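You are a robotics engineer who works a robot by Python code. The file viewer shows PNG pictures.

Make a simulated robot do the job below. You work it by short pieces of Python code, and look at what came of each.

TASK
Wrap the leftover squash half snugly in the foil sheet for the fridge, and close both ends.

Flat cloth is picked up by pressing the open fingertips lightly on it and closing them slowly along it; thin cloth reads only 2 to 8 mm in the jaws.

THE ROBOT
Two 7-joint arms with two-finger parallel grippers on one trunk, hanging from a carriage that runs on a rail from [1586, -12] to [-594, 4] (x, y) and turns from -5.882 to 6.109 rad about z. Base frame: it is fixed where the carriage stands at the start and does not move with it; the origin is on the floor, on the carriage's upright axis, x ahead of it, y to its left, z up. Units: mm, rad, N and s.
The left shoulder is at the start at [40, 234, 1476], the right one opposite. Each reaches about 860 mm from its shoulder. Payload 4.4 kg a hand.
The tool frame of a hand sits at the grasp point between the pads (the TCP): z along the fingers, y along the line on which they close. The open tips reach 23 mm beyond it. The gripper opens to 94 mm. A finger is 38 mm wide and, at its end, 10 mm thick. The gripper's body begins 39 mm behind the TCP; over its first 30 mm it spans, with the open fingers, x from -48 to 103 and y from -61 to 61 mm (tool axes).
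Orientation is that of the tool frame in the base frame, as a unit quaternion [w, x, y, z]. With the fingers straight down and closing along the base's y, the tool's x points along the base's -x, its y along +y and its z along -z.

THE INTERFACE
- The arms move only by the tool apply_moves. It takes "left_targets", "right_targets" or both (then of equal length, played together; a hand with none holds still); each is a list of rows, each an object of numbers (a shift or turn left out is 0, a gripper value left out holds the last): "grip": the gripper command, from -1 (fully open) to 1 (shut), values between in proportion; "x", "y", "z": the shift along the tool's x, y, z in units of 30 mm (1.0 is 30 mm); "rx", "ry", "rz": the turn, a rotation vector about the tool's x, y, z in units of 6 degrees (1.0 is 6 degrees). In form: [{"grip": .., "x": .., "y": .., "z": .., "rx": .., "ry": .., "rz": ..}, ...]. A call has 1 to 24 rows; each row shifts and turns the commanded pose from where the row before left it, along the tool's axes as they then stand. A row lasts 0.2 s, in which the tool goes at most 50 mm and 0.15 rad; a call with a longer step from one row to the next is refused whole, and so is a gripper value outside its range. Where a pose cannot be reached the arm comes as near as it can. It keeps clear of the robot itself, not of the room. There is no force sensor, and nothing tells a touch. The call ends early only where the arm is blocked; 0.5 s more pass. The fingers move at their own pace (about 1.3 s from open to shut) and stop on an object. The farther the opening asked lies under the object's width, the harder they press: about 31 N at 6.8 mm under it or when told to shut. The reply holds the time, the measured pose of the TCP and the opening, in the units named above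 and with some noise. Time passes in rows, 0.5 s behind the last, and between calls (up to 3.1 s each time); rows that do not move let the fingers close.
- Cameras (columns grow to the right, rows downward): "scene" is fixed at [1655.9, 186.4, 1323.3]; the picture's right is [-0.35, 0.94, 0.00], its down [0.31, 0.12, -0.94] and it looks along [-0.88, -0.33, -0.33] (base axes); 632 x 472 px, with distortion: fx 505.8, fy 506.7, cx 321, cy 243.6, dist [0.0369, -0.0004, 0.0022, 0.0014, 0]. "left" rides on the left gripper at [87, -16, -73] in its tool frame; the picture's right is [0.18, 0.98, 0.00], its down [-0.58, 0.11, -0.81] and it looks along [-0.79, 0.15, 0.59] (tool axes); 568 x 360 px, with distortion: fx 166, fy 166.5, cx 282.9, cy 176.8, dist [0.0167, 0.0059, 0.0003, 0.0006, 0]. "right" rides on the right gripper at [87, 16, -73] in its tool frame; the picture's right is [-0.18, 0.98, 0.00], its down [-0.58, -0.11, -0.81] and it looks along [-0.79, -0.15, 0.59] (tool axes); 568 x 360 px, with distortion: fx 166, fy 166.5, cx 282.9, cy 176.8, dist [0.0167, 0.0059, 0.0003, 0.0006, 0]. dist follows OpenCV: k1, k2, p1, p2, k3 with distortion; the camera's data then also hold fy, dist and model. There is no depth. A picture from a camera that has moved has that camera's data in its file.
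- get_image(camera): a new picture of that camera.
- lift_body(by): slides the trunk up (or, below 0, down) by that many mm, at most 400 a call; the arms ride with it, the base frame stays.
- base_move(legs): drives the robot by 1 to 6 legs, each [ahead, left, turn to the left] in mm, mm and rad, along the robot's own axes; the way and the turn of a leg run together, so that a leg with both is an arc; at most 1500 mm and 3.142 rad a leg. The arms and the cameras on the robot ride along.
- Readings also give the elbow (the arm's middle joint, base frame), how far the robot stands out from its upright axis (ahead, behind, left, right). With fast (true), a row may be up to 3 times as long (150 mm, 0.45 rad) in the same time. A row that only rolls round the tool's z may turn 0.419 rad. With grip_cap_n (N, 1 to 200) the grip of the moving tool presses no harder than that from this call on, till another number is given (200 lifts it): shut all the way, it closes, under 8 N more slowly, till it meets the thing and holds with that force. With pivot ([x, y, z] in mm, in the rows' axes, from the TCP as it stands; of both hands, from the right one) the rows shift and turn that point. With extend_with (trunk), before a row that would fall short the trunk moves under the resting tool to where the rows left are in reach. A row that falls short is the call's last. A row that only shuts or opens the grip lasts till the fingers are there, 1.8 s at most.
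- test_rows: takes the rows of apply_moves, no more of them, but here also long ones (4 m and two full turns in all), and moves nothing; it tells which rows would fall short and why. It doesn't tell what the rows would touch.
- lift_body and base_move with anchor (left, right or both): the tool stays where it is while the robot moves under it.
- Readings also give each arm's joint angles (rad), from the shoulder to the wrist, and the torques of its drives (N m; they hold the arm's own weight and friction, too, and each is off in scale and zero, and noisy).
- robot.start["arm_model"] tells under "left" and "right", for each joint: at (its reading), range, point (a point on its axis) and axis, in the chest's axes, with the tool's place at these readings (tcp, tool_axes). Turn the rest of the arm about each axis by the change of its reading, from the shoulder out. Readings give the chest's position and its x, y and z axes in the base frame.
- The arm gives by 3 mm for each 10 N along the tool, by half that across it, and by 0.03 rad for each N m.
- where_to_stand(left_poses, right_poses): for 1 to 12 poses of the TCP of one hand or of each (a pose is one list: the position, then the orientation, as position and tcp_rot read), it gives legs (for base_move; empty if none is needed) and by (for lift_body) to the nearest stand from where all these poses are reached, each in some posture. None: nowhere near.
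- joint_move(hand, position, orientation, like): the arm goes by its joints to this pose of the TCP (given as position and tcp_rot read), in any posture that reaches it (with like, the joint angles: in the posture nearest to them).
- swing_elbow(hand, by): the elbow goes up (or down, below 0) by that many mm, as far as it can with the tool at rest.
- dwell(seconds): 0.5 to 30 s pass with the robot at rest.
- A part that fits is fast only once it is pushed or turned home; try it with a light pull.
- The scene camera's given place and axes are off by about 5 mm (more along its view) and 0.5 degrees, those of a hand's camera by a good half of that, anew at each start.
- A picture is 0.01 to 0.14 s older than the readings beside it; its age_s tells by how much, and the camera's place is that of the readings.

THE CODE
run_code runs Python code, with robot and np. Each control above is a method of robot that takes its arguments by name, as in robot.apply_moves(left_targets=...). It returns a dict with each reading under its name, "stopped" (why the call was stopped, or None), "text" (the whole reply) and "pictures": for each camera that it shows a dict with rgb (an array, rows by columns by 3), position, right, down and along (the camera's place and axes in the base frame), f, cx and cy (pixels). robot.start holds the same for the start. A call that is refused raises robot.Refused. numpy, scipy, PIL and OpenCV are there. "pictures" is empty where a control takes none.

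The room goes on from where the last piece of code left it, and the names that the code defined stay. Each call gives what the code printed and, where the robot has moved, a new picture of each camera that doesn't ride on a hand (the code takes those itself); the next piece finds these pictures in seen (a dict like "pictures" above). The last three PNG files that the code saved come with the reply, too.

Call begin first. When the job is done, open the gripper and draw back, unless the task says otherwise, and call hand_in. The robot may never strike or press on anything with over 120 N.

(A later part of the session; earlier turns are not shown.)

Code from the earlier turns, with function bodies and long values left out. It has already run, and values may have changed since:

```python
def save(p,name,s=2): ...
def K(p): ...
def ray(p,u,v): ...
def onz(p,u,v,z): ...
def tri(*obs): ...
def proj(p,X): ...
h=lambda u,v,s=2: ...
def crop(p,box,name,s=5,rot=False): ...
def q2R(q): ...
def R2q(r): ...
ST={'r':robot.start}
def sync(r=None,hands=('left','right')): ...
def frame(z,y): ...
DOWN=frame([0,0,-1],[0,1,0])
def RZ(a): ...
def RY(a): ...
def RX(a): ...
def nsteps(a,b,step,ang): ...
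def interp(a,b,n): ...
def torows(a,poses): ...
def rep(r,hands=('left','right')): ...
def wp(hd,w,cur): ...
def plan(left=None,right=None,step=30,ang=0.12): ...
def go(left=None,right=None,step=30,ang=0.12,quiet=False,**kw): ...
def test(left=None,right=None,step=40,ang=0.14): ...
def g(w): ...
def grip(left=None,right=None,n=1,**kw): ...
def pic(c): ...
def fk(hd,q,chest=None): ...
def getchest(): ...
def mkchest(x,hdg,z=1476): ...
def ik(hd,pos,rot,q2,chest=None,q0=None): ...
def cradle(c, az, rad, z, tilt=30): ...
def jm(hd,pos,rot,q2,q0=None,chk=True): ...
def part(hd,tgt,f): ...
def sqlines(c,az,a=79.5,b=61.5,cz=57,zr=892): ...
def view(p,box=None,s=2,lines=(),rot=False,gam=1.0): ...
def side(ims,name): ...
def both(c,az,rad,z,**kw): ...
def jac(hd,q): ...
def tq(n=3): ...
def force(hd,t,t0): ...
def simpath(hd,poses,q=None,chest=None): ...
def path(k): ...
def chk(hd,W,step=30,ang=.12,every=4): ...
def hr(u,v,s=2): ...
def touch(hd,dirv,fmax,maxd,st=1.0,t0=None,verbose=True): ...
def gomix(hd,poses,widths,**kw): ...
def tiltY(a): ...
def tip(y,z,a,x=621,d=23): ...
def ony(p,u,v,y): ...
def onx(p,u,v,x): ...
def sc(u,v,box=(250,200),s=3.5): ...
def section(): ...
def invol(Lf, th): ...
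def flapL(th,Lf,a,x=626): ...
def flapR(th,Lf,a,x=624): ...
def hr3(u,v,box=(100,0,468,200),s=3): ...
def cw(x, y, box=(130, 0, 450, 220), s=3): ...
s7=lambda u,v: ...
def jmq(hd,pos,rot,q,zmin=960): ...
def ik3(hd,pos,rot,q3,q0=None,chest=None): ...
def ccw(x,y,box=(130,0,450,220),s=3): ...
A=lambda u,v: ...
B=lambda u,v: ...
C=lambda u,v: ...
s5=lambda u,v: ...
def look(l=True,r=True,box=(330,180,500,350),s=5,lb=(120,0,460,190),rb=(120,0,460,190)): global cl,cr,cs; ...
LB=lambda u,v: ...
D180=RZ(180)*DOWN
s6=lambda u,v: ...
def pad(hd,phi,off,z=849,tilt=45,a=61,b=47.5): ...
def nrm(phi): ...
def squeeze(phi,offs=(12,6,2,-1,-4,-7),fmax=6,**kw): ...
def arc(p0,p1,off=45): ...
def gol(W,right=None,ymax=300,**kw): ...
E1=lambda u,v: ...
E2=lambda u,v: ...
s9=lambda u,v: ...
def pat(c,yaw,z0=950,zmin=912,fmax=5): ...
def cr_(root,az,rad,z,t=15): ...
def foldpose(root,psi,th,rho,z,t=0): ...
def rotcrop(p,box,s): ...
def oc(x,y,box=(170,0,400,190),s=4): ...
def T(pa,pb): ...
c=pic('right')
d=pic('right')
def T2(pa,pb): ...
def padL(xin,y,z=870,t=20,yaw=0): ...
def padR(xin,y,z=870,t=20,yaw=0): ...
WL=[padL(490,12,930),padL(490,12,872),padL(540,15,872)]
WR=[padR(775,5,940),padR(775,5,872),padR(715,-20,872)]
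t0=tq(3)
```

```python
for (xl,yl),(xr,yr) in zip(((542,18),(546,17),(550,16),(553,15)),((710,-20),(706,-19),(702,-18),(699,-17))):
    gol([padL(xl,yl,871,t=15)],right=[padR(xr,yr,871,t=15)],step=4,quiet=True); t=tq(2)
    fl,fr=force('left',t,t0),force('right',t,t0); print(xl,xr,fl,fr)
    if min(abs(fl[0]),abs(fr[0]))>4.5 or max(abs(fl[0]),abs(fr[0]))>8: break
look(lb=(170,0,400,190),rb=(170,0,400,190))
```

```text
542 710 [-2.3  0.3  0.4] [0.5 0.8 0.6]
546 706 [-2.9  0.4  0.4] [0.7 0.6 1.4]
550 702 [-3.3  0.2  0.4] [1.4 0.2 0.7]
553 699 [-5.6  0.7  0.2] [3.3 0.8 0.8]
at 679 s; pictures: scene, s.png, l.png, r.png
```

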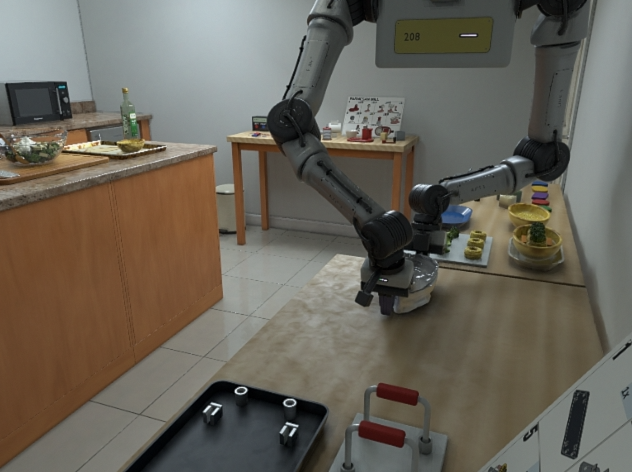

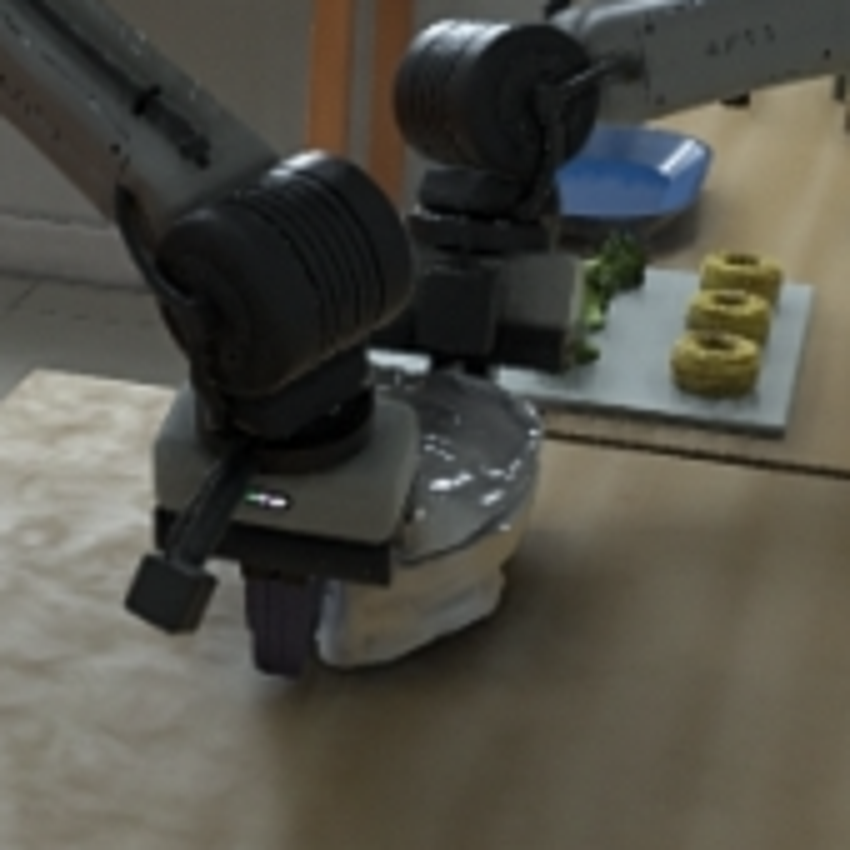

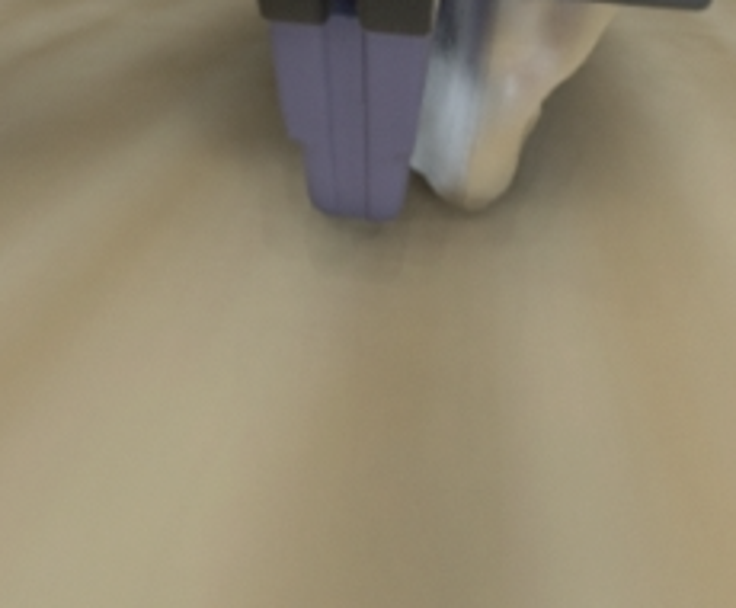

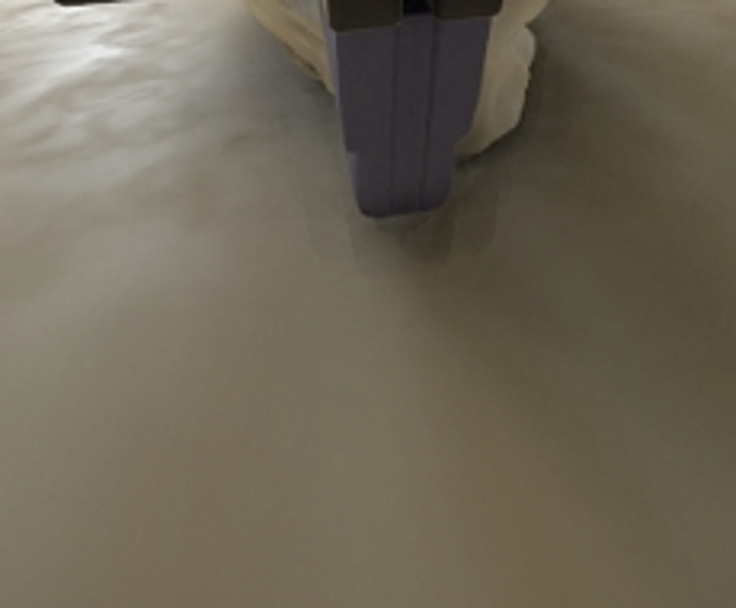

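```python
gol([padL(535,16,871,t=15),padL(495,16,873,t=15)],right=[padR(718,-18,871,t=15),padR(758,-18,873,t=15)],step=6,quiet=True)
gol([padL(495,12,945,t=12)],right=[padR(758,-12,945,t=12)],step=15,quiet=True)
grip(left=94,right=94)
gol([([535,0,955],DOWN)],right=[([735,-8,958],D180)],step=15)
look(lb=(170,0,400,190),rb=(170,0,400,190))
```

```text
left [471.9  12.4 948.1] err [0.3 0.4 3.1] aerr 0.2 w 94.0 q [-0.38  0.15 -0.92  1.97 -0.36 -1.48  0.83] elb [ 223.  257. 1122.]
right [782.4 -13.7 944.6] err [ 1.  -1.7 -0.4] aerr 0.9 w 94.0 q [ 0.84  0.24 -1.48  1.19  1.12 -1.35 -2.08] elb [ 663. -270. 1230.]
left [535.7  -1.  957.9] err [ 0.7 -1.   2.9] aerr 0.2 w 94.0 q [-0.22  0.01 -0.8   1.88 -0.15 -1.71  0.69] elb [ 289.  217. 1105.]
right [737.3  -6.3 958.6] err [2.3 1.7 0.6] aerr 0.7 w 94.0 q [ 0.82  0.33 -1.58  1.52  0.86 -1.32 -1.78] elb [ 652. -307. 1228.]
at 686 s; pictures: scene, s.png, l.png, r.png
```

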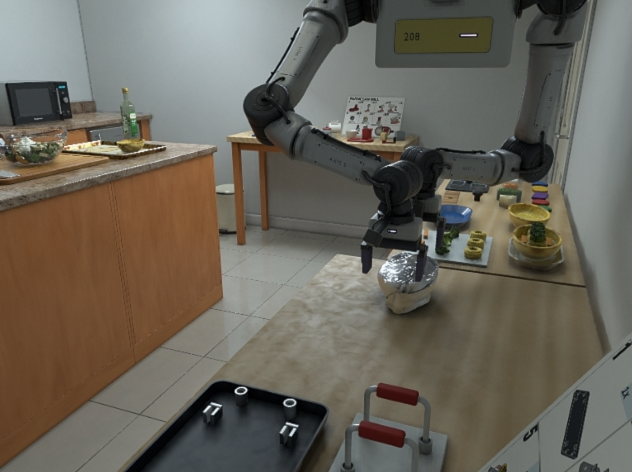

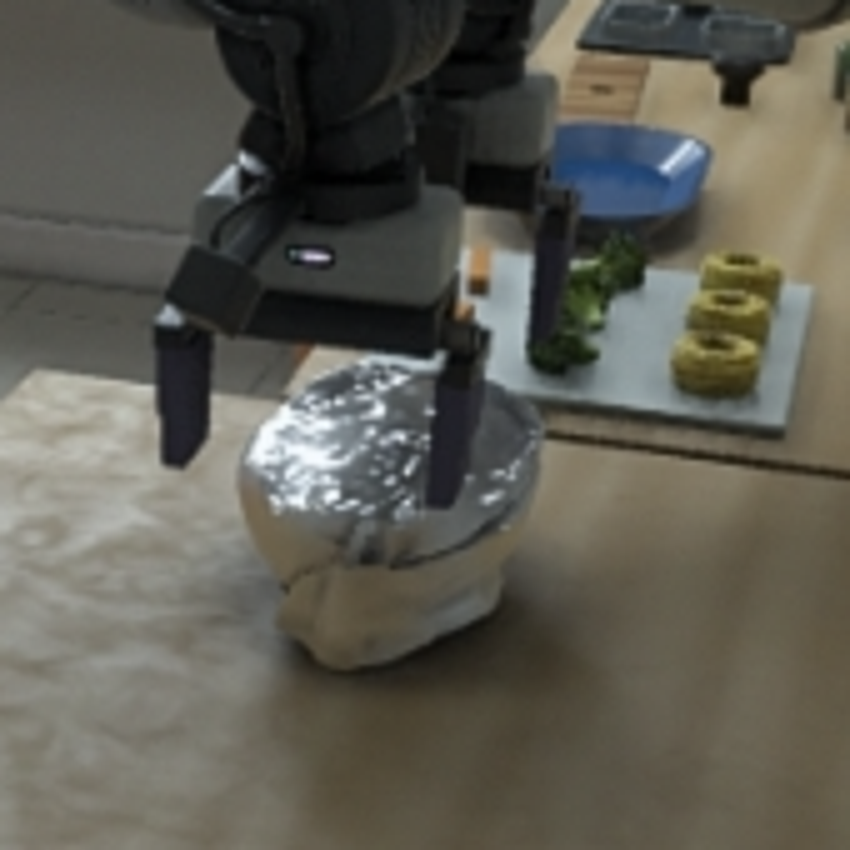

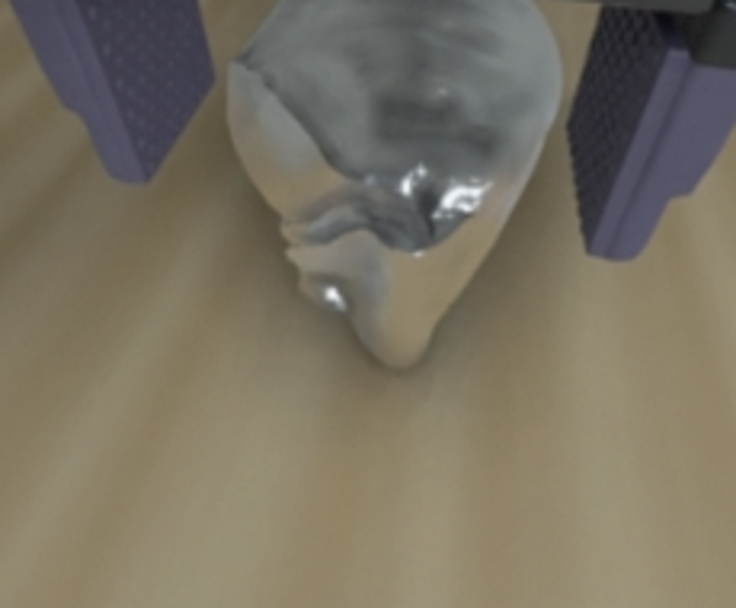

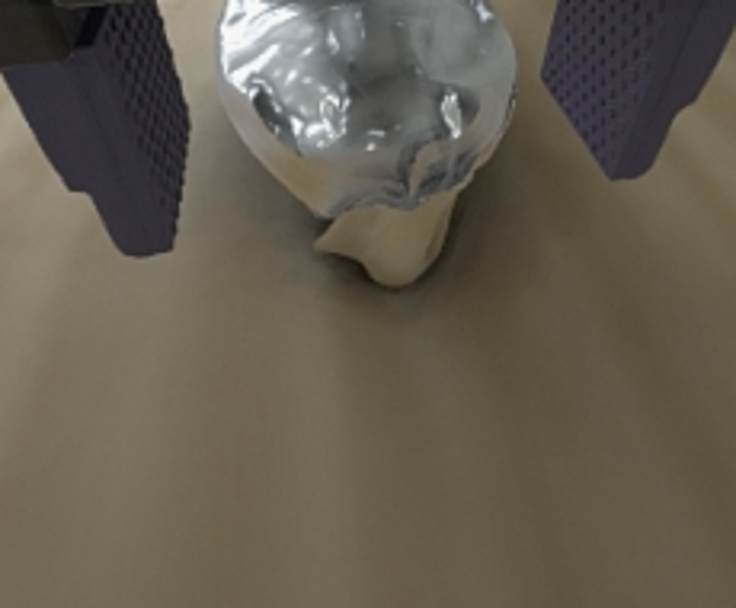

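```python
a=pic('left'); c=pic('right')
for z in (842,850):
    print('near',np.round(onz(a,*oc(400,368,s=3.2),z)),'far',np.round(onz(c,*oc(398,287,s=3.2),z)))
for z in (890,900):
    print('near top',np.round(onz(a,*oc(418,252,s=3.2),z)),'far top',np.round(onz(c,*oc(408,210,s=3.2),z)))
```

```text
near [524. -11. 842.] far [722.   4. 842.]
near [520. -12. 850.] far [726.   3. 850.]
near top [535. -13. 890.] far top [724.   6. 890.]
near top [529. -14. 900.] far top [731.   4. 900.]
at 686 s; pictures: none, as the robot has not moved
```

```python
gol([padL(505,-10,950,t=15)],right=[padR(745,3,950,t=15)],step=15,quiet=True)
grip(left=0,right=0)
gol([padL(505,-10,871,t=15),padL(512,-10,871,t=15)],right=[padR(745,3,871,t=15),padR(738,3,871,t=15)],step=10,quiet=True)
t0=tq(3)
for xl,xr in ((521,729),(528,722),(534,716),(539,711),(543,707),(547,704),(550,701)):
    gol([padL(xl,-9,871,t=15)],right=[padR(xr,3,871,t=15)],step=4,quiet=True); t=tq(2)
    fl,fr=force('left',t,t0),force('right',t,t0); print(xl,xr,fl,fr)
    if min(abs(fl[0]),abs(fr[0]))>5 or max(abs(fl[0]),abs(fr[0]))>8: break
look(lb=(170,0,400,190),rb=(170,0,400,190))
```

```text
left [479.8 -12.6 951.2] err [-0.9 -2.6  1.2] aerr 0.2 w 0.0 q [-0.36  0.11 -0.97  1.93 -0.43 -1.47  0.86] elb [ 232.  242. 1118.]
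right [772.    3.2 951. ] err [2.7 0.2 1. ] aerr 0.8 w 0.0 q [ 0.84  0.21 -1.5   1.18  1.17 -1.37 -2.07] elb [ 665. -260. 1230.]
521 729 [-0.4 -0.   0.2] [-0.1 -0.5  0.5]
528 722 [-0.6 -0.   0.2] [ 0.4 -0.6  0.5]
534 716 [-1.3  0.2  0.2] [ 0.7 -0.6  1.6]
539 711 [-1.9  0.2  0.3] [ 0.9 -0.1  0.7]
543 707 [-2.   0.4  0.2] [ 1.3 -0.5  0.7]
547 704 [-2.5  0.3  0.2] [ 1.7 -0.3  0.9]
550 701 [-2.6  0.6  0.4] [ 2.3 -0.6  1.7]
at 705 s; pictures: scene, s.png, l.png, r.png
```

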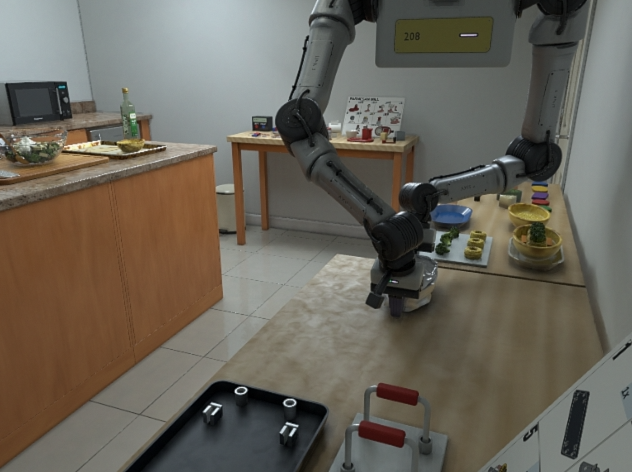

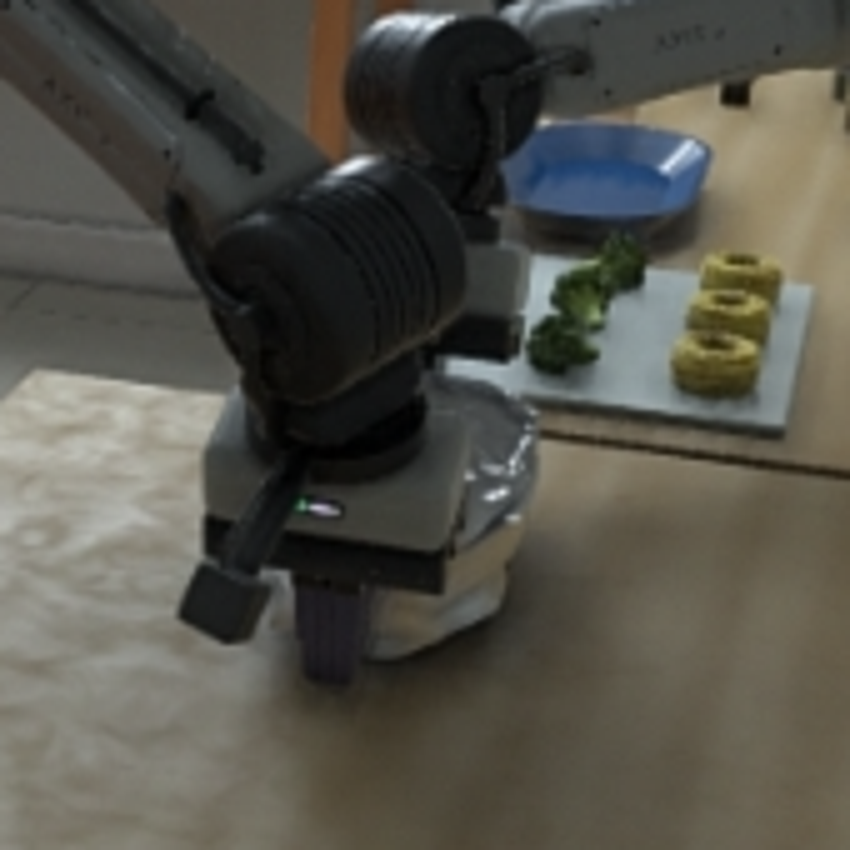

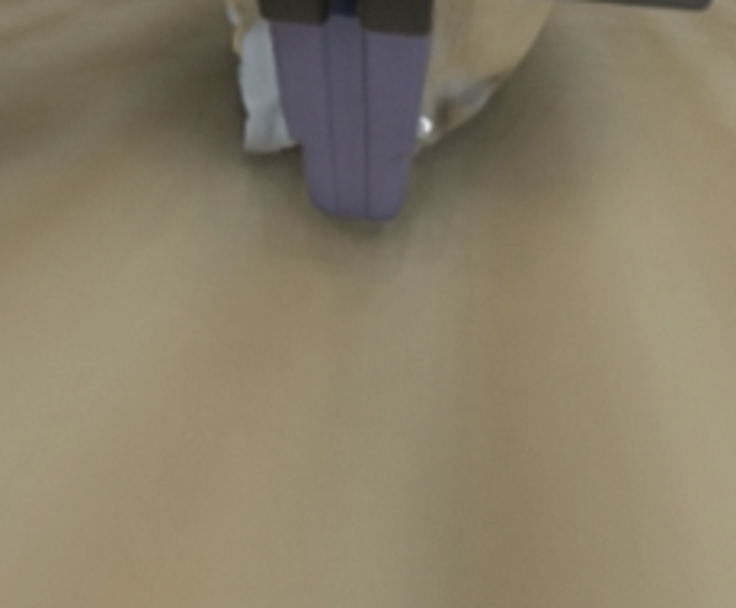

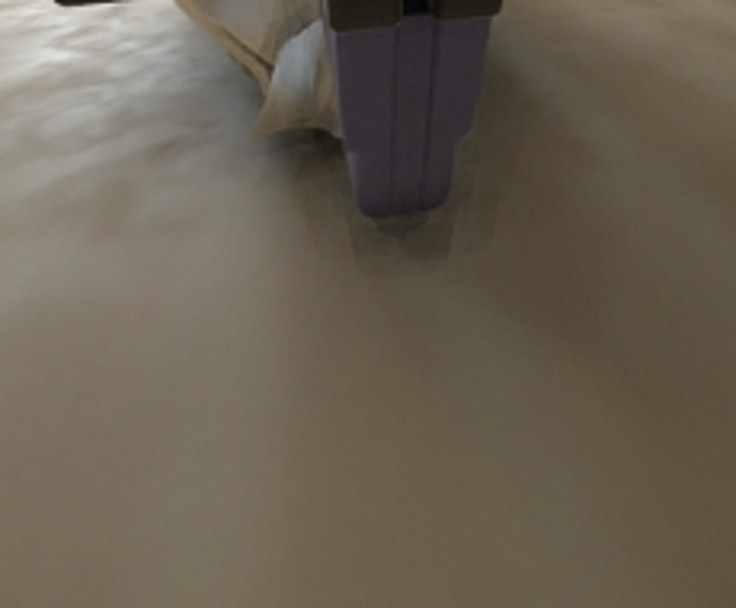

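```python
for xl,xr in ((552,699),(554,697),(556,695)):
    gol([padL(xl,-9,871,t=15)],right=[padR(xr,3,871,t=15)],step=4,quiet=True); t=tq(2)
    fl,fr=force('left',t,t0),force('right',t,t0); print(xl,xr,fl,fr)
    if min(abs(fl[0]),abs(fr[0]))>4 or max(abs(fl[0]),abs(fr[0]))>6: break
gol([padL(535,-9,871,t=15),padL(505,-9,873,t=15)],right=[padR(716,3,871,t=15),padR(748,3,873,t=15)],step=6,quiet=True)
gol([padL(505,-5,950,t=12)],right=[padR(752,0,950,t=12)],step=15,quiet=True)
grip(left=94,right=94)
gol([([535,0,955],DOWN)],right=[([735,-8,958],D180)],step=15)
look(lb=(170,0,400,190),rb=(170,0,400,190))
```

```text
552 699 [-4.3  0.   0.5] [ 4.2 -0.1  1.5]
left [481.8  -3.8 952.5] err [0.2 1.2 2.5] aerr 0.3 w 93.3 q [-0.34  0.12 -0.95  1.95 -0.37 -1.51  0.84] elb [ 235.  242. 1113.]
right [777.   -1.1 948.8] err [ 1.6 -1.1 -1.2] aerr 0.8 w 93.6 q [ 0.84  0.22 -1.5   1.2   1.13 -1.35 -2.05] elb [ 664. -263. 1231.]
left [534.5  -1.5 958.4] err [-0.5 -1.5  3.4] aerr 0.3 w 93.3 q [-0.21  0.02 -0.81  1.88 -0.13 -1.71  0.7 ] elb [ 290.  214. 1106.]
right [737.4  -8.5 957.4] err [ 2.4 -0.5 -0.6] aerr 0.8 w 93.6 q [ 0.83  0.33 -1.6   1.51  0.87 -1.31 -1.77] elb [ 658. -304. 1230.]
at 714 s; pictures: scene, s.png, l.png, r.png
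```

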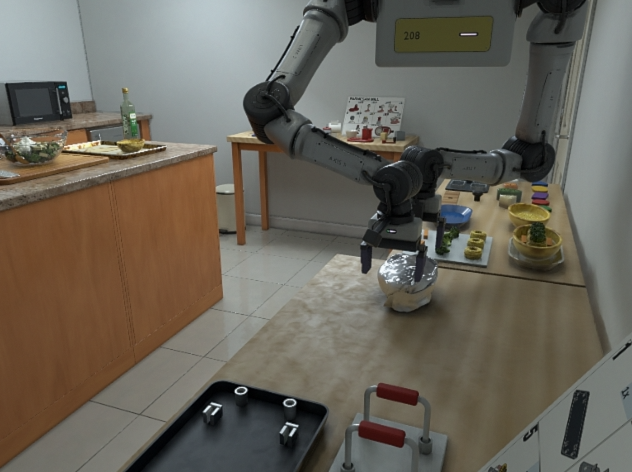

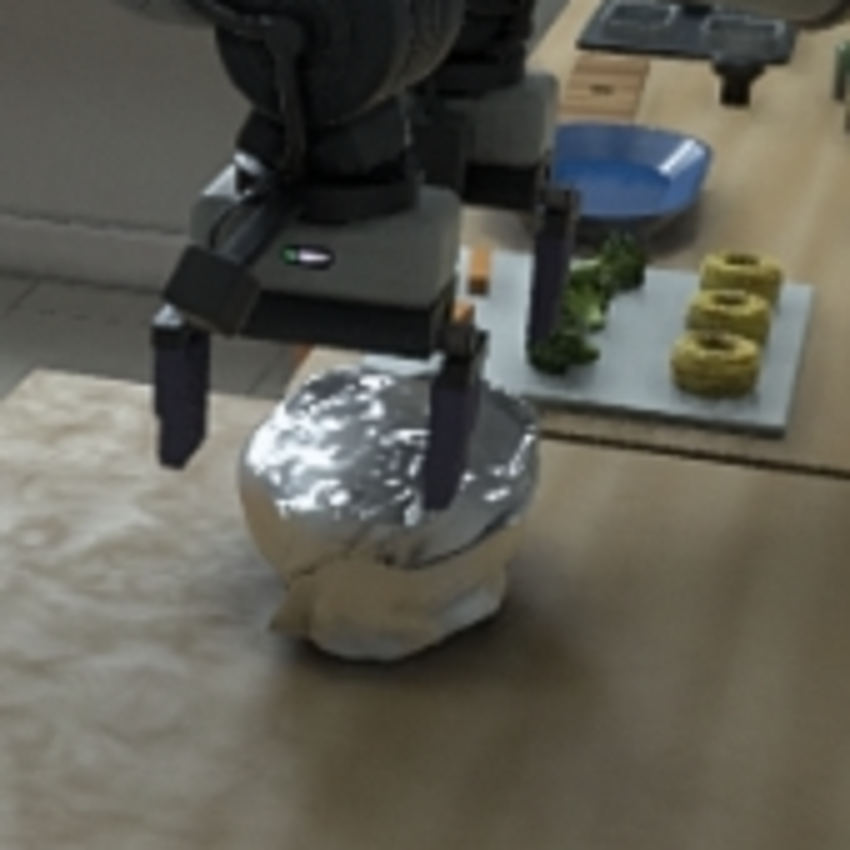

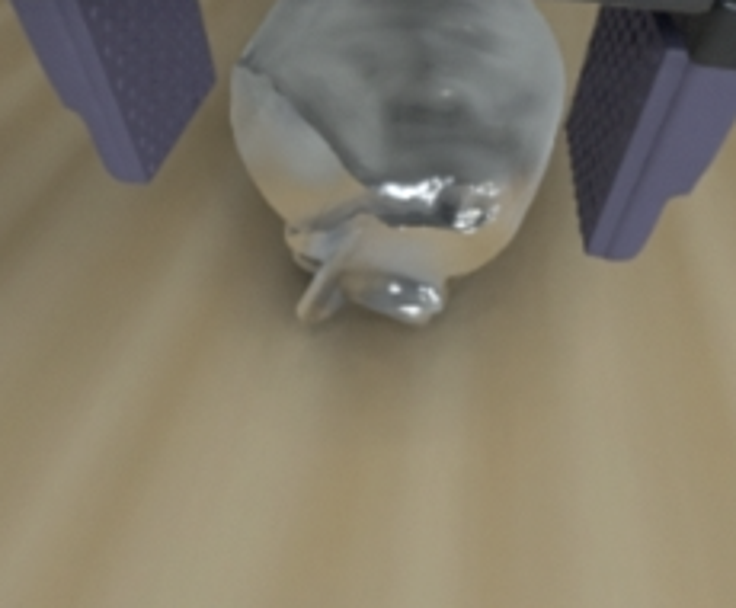

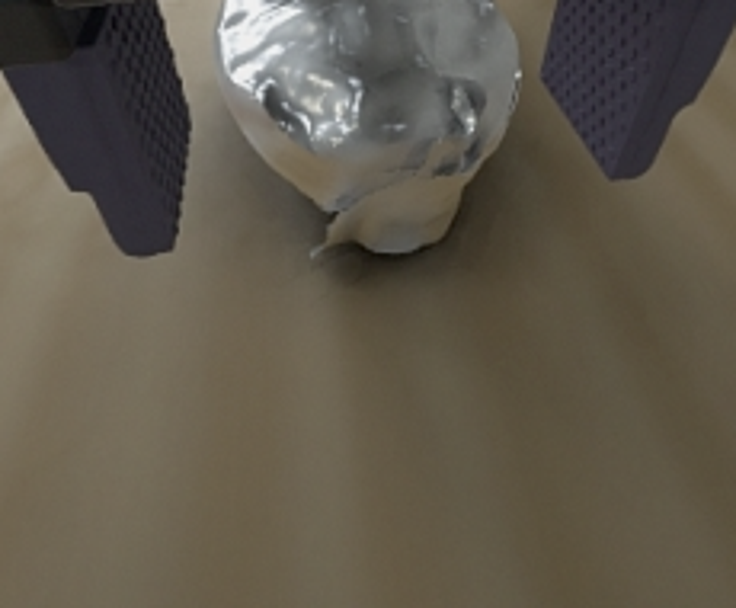

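```python
a=pic('left'); c=pic('right')
for z in (843,860,875):
    print(z,'near tip',np.round(onz(a,*oc(303,320,s=3.2),z)),'near root',np.round(onz(a,*oc(352,235,s=3.2),z)),'far tip',np.round(onz(c,*oc(312,257,s=3.2),z)))
gol([([530,-15,948],RZ(-60)*DOWN)],right=[([725,10,950],RZ(-70)*D180)],step=20)
b=pic('left'); d=pic('right')
rotcrop(b,(170,0,400,190),4).save('l.png'); rotcrop(d,(170,0,400,190),4).save('r.png')
```

```text
843 near tip [533.  24. 843.] near root [568.  14. 843.] far tip [706. -27. 843.]
860 near tip [525.  20. 860.] near root [557.  11. 860.] far tip [717. -26. 860.]
875 near tip [518.  17. 875.] near root [548.   9. 875.] far tip [726. -26. 875.]
left [529.6 -14.8 951. ] err [-0.4  0.2  3. ] aerr 0.3 w 93.3 q [ 0.02  0.16 -1.12  1.83  0.09 -1.7   0.01] elb [ 366.  269. 1102.]
right [729.1   8.8 951.1] err [ 4.1 -1.2  1.1] aerr 0.8 w 93.6 q [ 0.62  0.26 -1.33  1.48  0.68 -1.45 -0.67] elb [ 607. -285. 1183.]
at 716 s; pictures: scene, l.png, r.png
```

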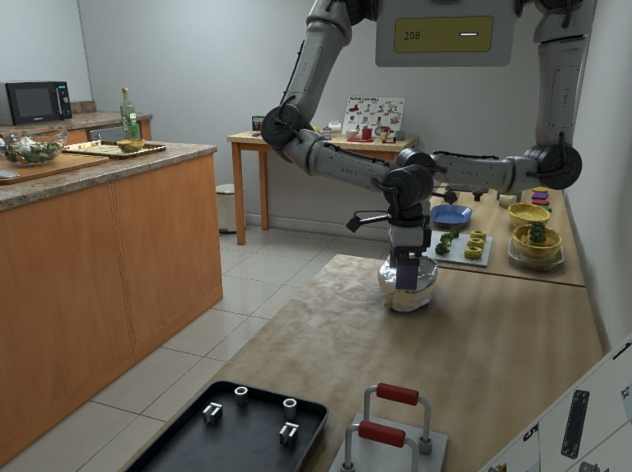

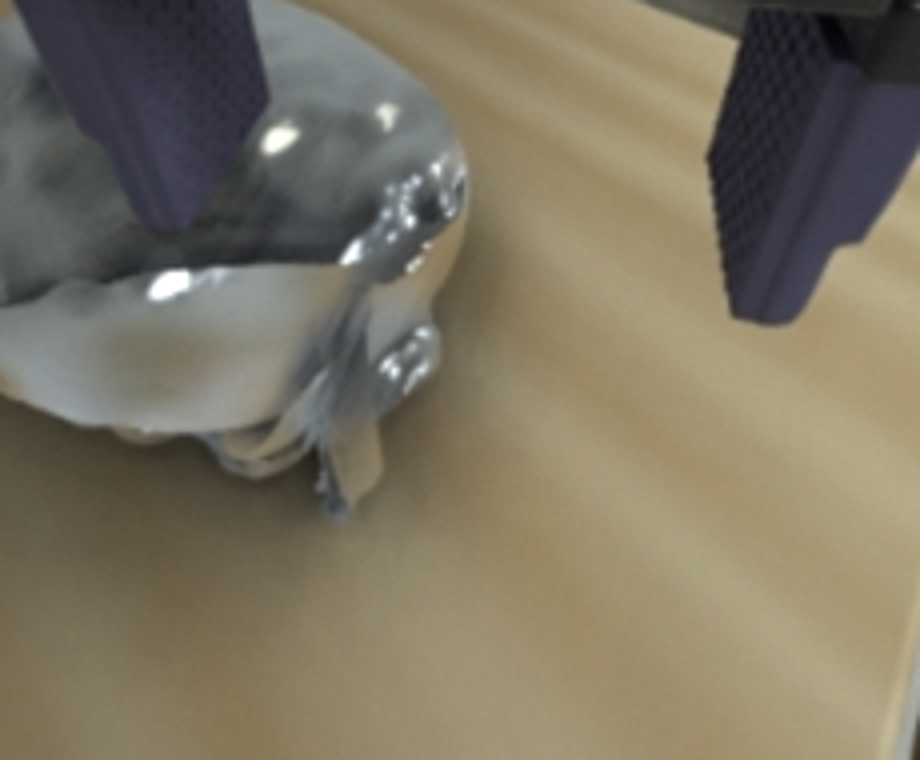

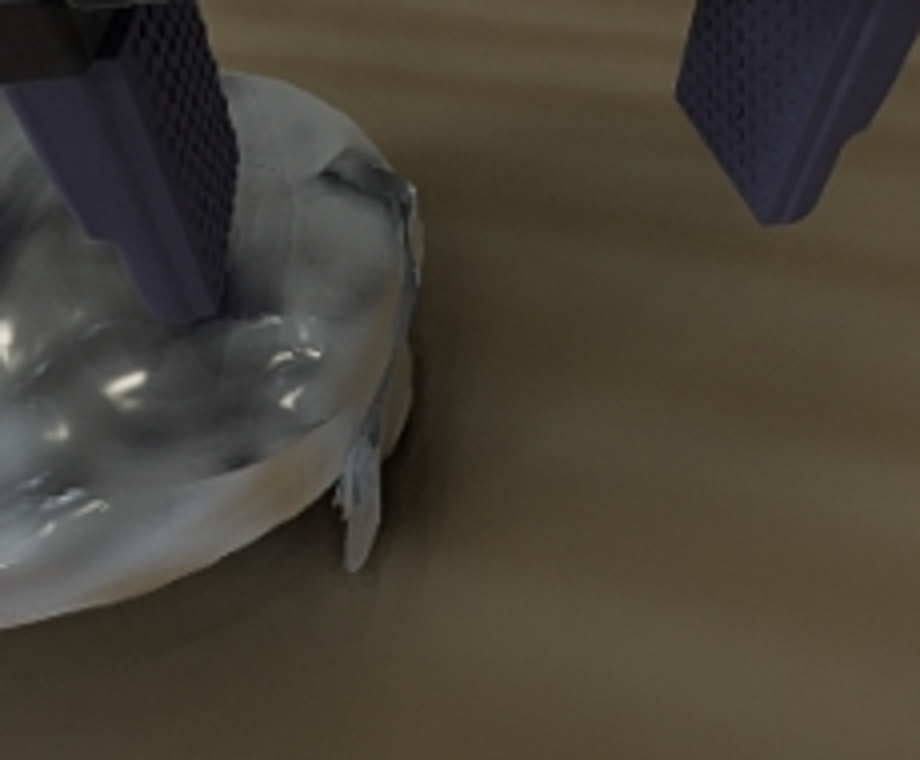

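```python
gol([padL(508,5,950,t=15,yaw=-12)],right=[padR(742,-8,950,t=15,yaw=-12)],step=15,quiet=True)
grip(left=0,right=0)
gol([padL(508,5,871,t=15,yaw=-12),padL(515,8,871,t=15,yaw=-12)],right=[padR(742,-8,871,t=15,yaw=-12),padR(734,-11,871,t=15,yaw=-12)],step=10,quiet=True)
t0=tq(3)
for (xl,yl),(xr,yr) in zip(((526,13),(535,17),(542,20),(548,22),(552,24),(555,25)),((724,-16),(715,-20),(708,-23),(702,-25),(698,-27),(695,-28))):
    gol([padL(xl,yl,871,t=15,yaw=-12)],right=[padR(xr,yr,871,t=15,yaw=-12)],step=4,quiet=True); t=tq(2)
    fl,fr=force('left',t,t0),force('right',t,t0); print(xl,xr,fl,fr,np.round(ST['r']['left_elbow']))
    if min(abs(fl[0]),abs(fr[0]))>3 or max(abs(fl[0]),abs(fr[0]))>5: break
gol([padL(535,24,871,t=15,yaw=-12),padL(508,20,873,t=15,yaw=-8)],right=[padR(716,-30,871,t=15,yaw=-12),padR(744,-30,873,t=15,yaw=-12)],step=6,quiet=True)
gol([padL(505,5,950,t=12)],right=[padR(752,-15,950,t=12)],step=15,quiet=True)
grip(left=94,right=94)
gol([([535,0,955],DOWN)],right=[([735,-8,958],D180)],step=15)
look(lb=(170,0,400,190),rb=(170,0,400,190))
```

```text
left [484.1   9.6 951.5] err [-0.1 -0.5  1.5] aerr 0.2 w 0.0 q [-0.33  0.2  -0.97  1.99 -0.33 -1.44  0.69] elb [ 239.  275. 1119.]
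right [768.6 -13.3 950.5] err [ 2.8 -0.2  0.5] aerr 0.6 w 0.0 q [ 0.78  0.28 -1.41  1.26  1.13 -1.37 -1.89] elb [ 651. -284. 1221.]
526 724 [-0.5 -0.2  0.3] [-0.1  0.4 -0.1] [ 264.  278. 1110.]
535 715 [-0.8 -0.2  0.2] [0.  0.4 0. ] [ 268.  275. 1107.]
542 708 [-1.2 -0.4  0.6] [0.1 0.6 0. ] [ 273.  277. 1109.]
548 702 [-1.5 -0.5  0.6] [0.5 0.6 0.9] [ 275.  275. 1109.]
552 698 [-1.7 -0.6  0.2] [0.7 0.4 0.7] [ 281.  278. 1110.]
555 695 [-2.3 -0.4  0.9] [0.8 0.7 1.4] [ 280.  279. 1107.]
left [482.    3.6 952.2] err [ 0.4 -1.4  2.2] aerr 0.2 w 93.7 q [-0.37  0.12 -0.92  1.97 -0.38 -1.5   0.81] elb [ 228.  247. 1115.]
right [778.9 -15.8 949.4] err [ 3.5 -0.8 -0.6] aerr 0.8 w 93.9 q [ 0.82  0.26 -1.46  1.24  1.1  -1.37 -2.07] elb [ 660. -279. 1223.]
left [ 5.335e+02 -7.000e-01  9.579e+02] err [-1.5 -0.7  2.9] aerr 0.2 w 93.7 q [-0.23  0.   -0.8   1.88 -0.16 -1.71  0.68] elb [ 282.  209. 1106.]
right [738.9  -8.3 959.4] err [ 3.9 -0.3  1.4] aerr 0.7 w 93.9 q [ 0.8   0.33 -1.55  1.52  0.85 -1.33 -1.79] elb [ 649. -306. 1223.]
at 742 s; pictures: scene, s.png, l.png, r.png
```

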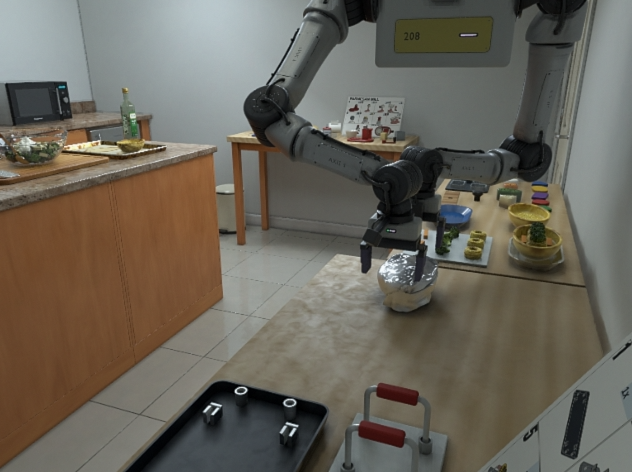

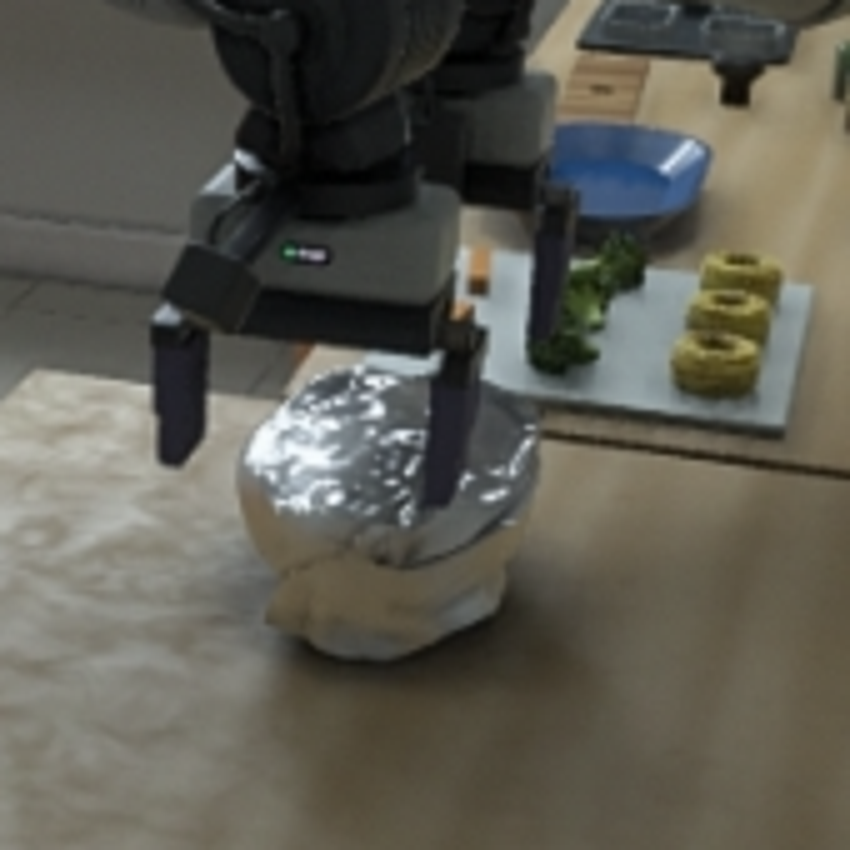

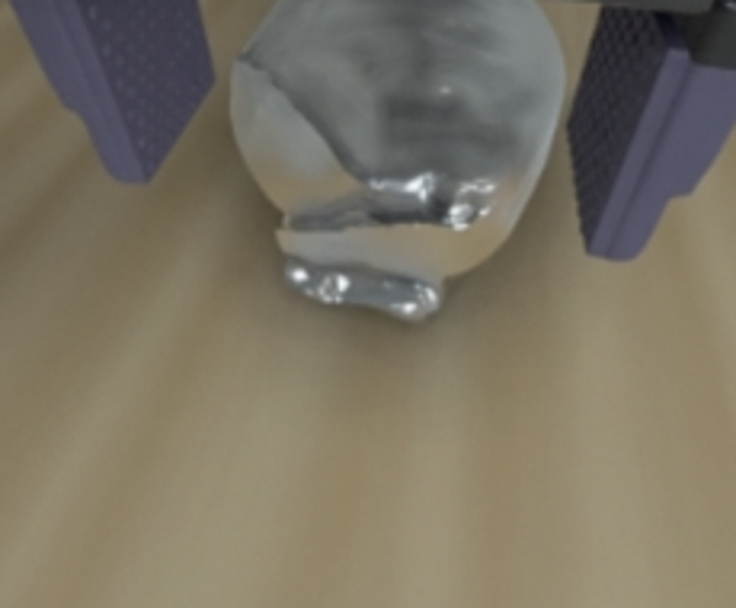

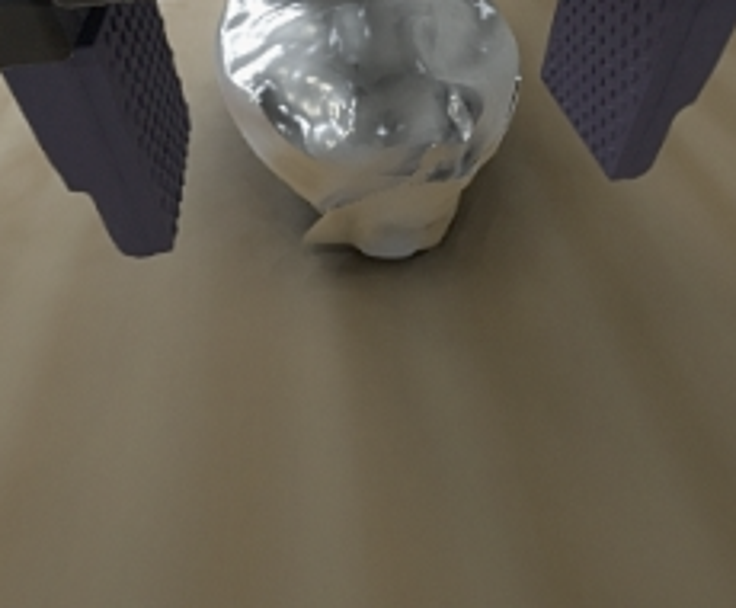

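```python
WL=[([480,30,990],RY(-8)*DOWN),([430,60,1010],RY(-8)*DOWN)]
Rv=RZ(-85)*RY(38)*D180
WR=[([700,-70,975],RZ(-50)*D180),([640,-125,960],RZ(-85)*RY(20)*D180),([635,-120,905],Rv)]
chk('left',WL); chk('right',WR); test(right=WR)
gol(WL,step=20)
go(right=WR,step=20)
look(l=False,rb=(170,40,400,210))
e=pic('right')
```

```text
left n 6 max elb y 295.0 max wrist y 60.0 min margin [0.65 0.45 1.67 0.25 2.52 0.32 2.23] end [-0.5   0.26 -0.9   2.27 -0.34 -1.65  0.77] [ 181.  295. 1143.]
right n 17 max elb y -316.0 max wrist y -16.0 min margin [1.39 0.76 1.04 0.58 1.69 0.55 1.33] end [ 0.24  0.74 -1.14  1.68  1.18 -0.68 -1.02] [ 483. -456. 1190.]
right every row is in reach
left [ 428.6   60.3 1013.3] err [-1.4  0.3  3.3] aerr 0.2 w 93.7 q [-0.5   0.26 -0.9   2.27 -0.34 -1.66  0.77] elb [ 182.  298. 1148.]
right [ 638.1 -119.3  908.2] err [3.1 0.7 3.2] aerr 0.5 w 93.9 q [ 0.24  0.73 -1.13  1.68  1.18 -0.7  -1.02] elb [ 483. -456. 1190.]
at 748 s; pictures: scene, s.png, r.png
```

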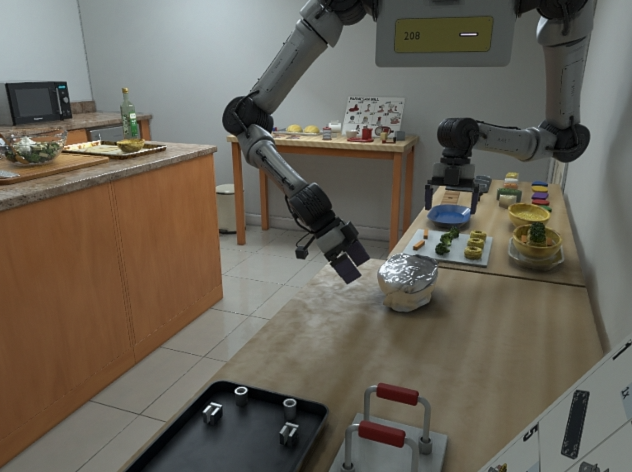

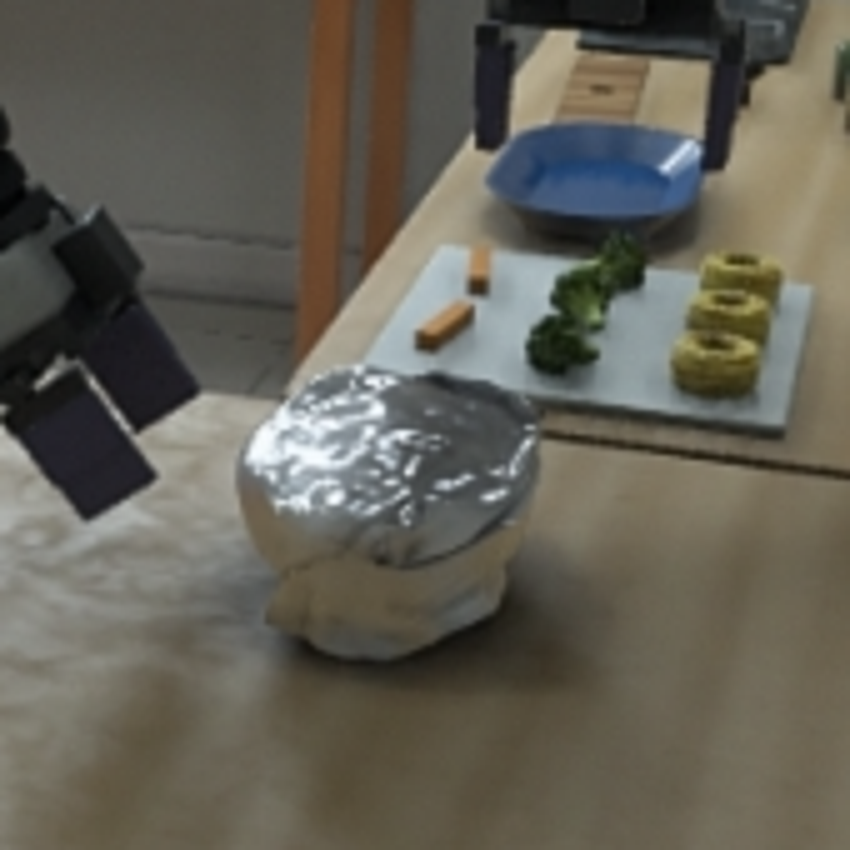

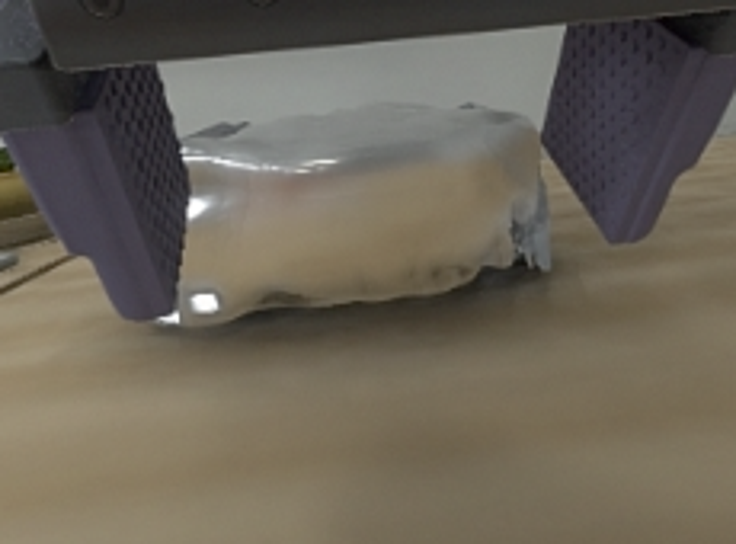

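```python
bx=(170,40,400,210)
for q in ((200,135),(245,122),(290,116),(340,110),(385,102),(440,106),(470,104),(520,112),(540,135)):
    print(q,np.round(ony(e,*oc(*q,box=bx,s=3.2),0)))
print(np.round(e['position']))
```

```text
(200, 135) [570.   0. 912.]
(245, 122) [590.   0. 915.]
(290, 116) [609.   0. 916.]
(340, 110) [631.   0. 916.]
(385, 102) [651.   0. 917.]
(440, 106) [676.   0. 912.]
(470, 104) [689.   0. 911.]
(520, 112) [711.   0. 905.]
(540, 135) [719.   0. 894.]
[ 632. -234.  912.]
at 748 s; pictures: none, as the robot has not moved
```

```python
go(right=[([635,-120,965],RZ(-83)*RY(15)*D180),([630,-30,970],RZ(97)*DOWN)],step=20)
grip(right=24)
ims=[]
for cc in ((626,0),(665,5),(587,-5)):
    ims.append(pat(cc,97,z0=944,zmin=914,fmax=4))
side(ims,'s.png')
```

```text
right [633.3 -29.5 972.7] err [3.3 0.5 2.7] aerr 0.6 w 93.9 q [ 0.43  0.41 -1.28  1.85  0.53 -1.6  -0.34] elb [ 547. -345. 1157.]
right [632.8 -29.2 972.4] err [2.8 0.8 2.4] aerr 0.6 w 23.8 q [ 0.43  0.41 -1.28  1.85  0.53 -1.6  -0.34] elb [ 546. -343. 1155.]
right every row is in reach
(626, 0) 97 [(920, 1.0), (916, -0.5), (914, 3.7), (914, 9.9)]
right every row is in reach
(665, 5) 97 [(918, 1.0), (916, 1.7), (914, -0.1), (914, 7.0)]
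right every row is in reach
(587, -5) 97 [(919, 1.9), (915, 0.1), (914, 3.6), (913, 7.9)]
at 770 s; pictures: scene, s.png
```

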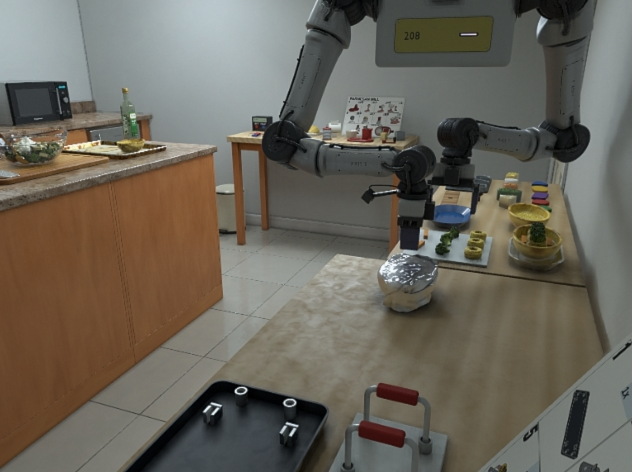

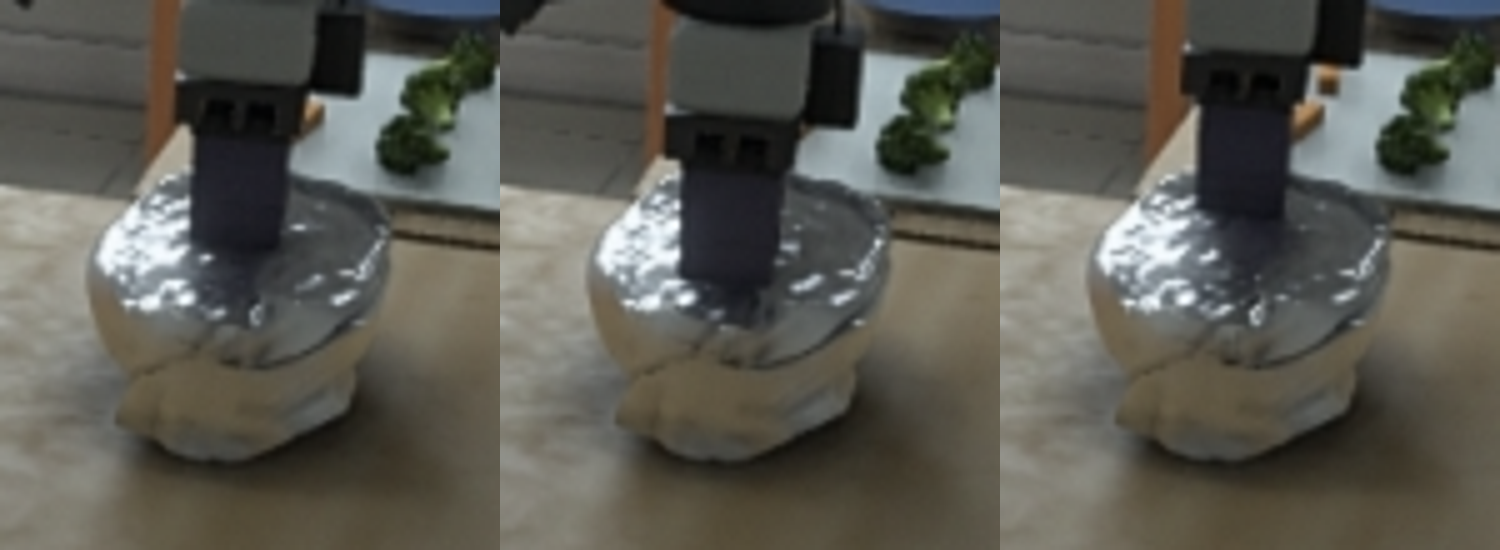

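```python
grip(right=94)
Rv=RZ(65)*RY(20)*D180
WR=[([650,0,985],RZ(-10)*D180),([660,80,985],RZ(55)*D180),([665,115,950],Rv),([665,115,915],Rv)]
chk('right',WR); test(right=WR)
```

```text
right [590.7  -5.6 966.3] err [ 3.7 -0.6  1.3] aerr 0.7 w 93.7 q [ 0.37  0.36 -1.32  1.88  0.45 -1.63 -0.28] elb [ 526. -323. 1140.]
right n 27 max elb y -113.0 max wrist y 165.0 min margin [1.55 0.21 0.66 0.64 1.69 0.4  0.19] end [ 0.86 -0.19 -1.9   0.98  1.16 -1.41 -2.82] [ 642. -113. 1233.]
right every row is in reach
at 771 s; pictures: scene
```

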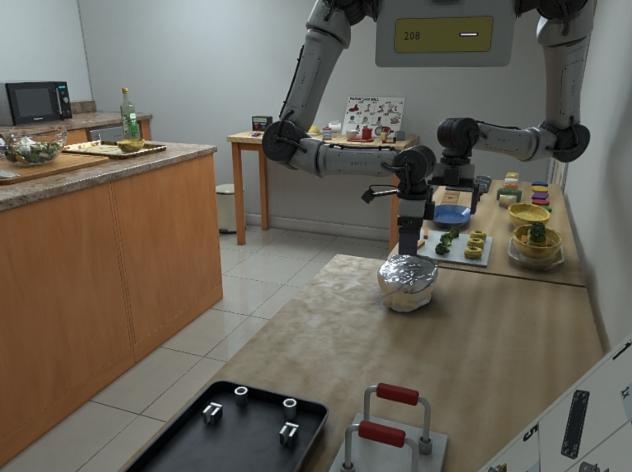

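```python
go(right=[([650,0,985],RZ(-10)*D180),([645,50,975],RZ(65)*D180)],step=20)
f1=pic('right')
go(right=[([662,110,965],RZ(65)*RY(20)*D180),([662,112,930],RZ(65)*RY(24)*D180)],step=15)
f2=pic('right')
rotcrop(f1,(170,0,400,190),4).save('l.png'); rotcrop(f2,(170,20,400,210),4).save('r.png')
```

```text
right [649.4  50.1 973.5] err [ 4.4  0.1 -1.5] aerr 0.9 w 93.7 q [ 0.96  0.19 -1.88  1.67  0.91 -1.28 -2.52] elb [ 682. -254. 1252.]
right [665.4 113.3 929.8] err [ 3.4  1.3 -0.2] aerr 0.9 w 93.7 q [ 0.88 -0.21 -1.89  0.96  1.2  -1.51 -2.83] elb [ 642. -108. 1238.]
at 778 s; pictures: scene, l.png, r.png
```

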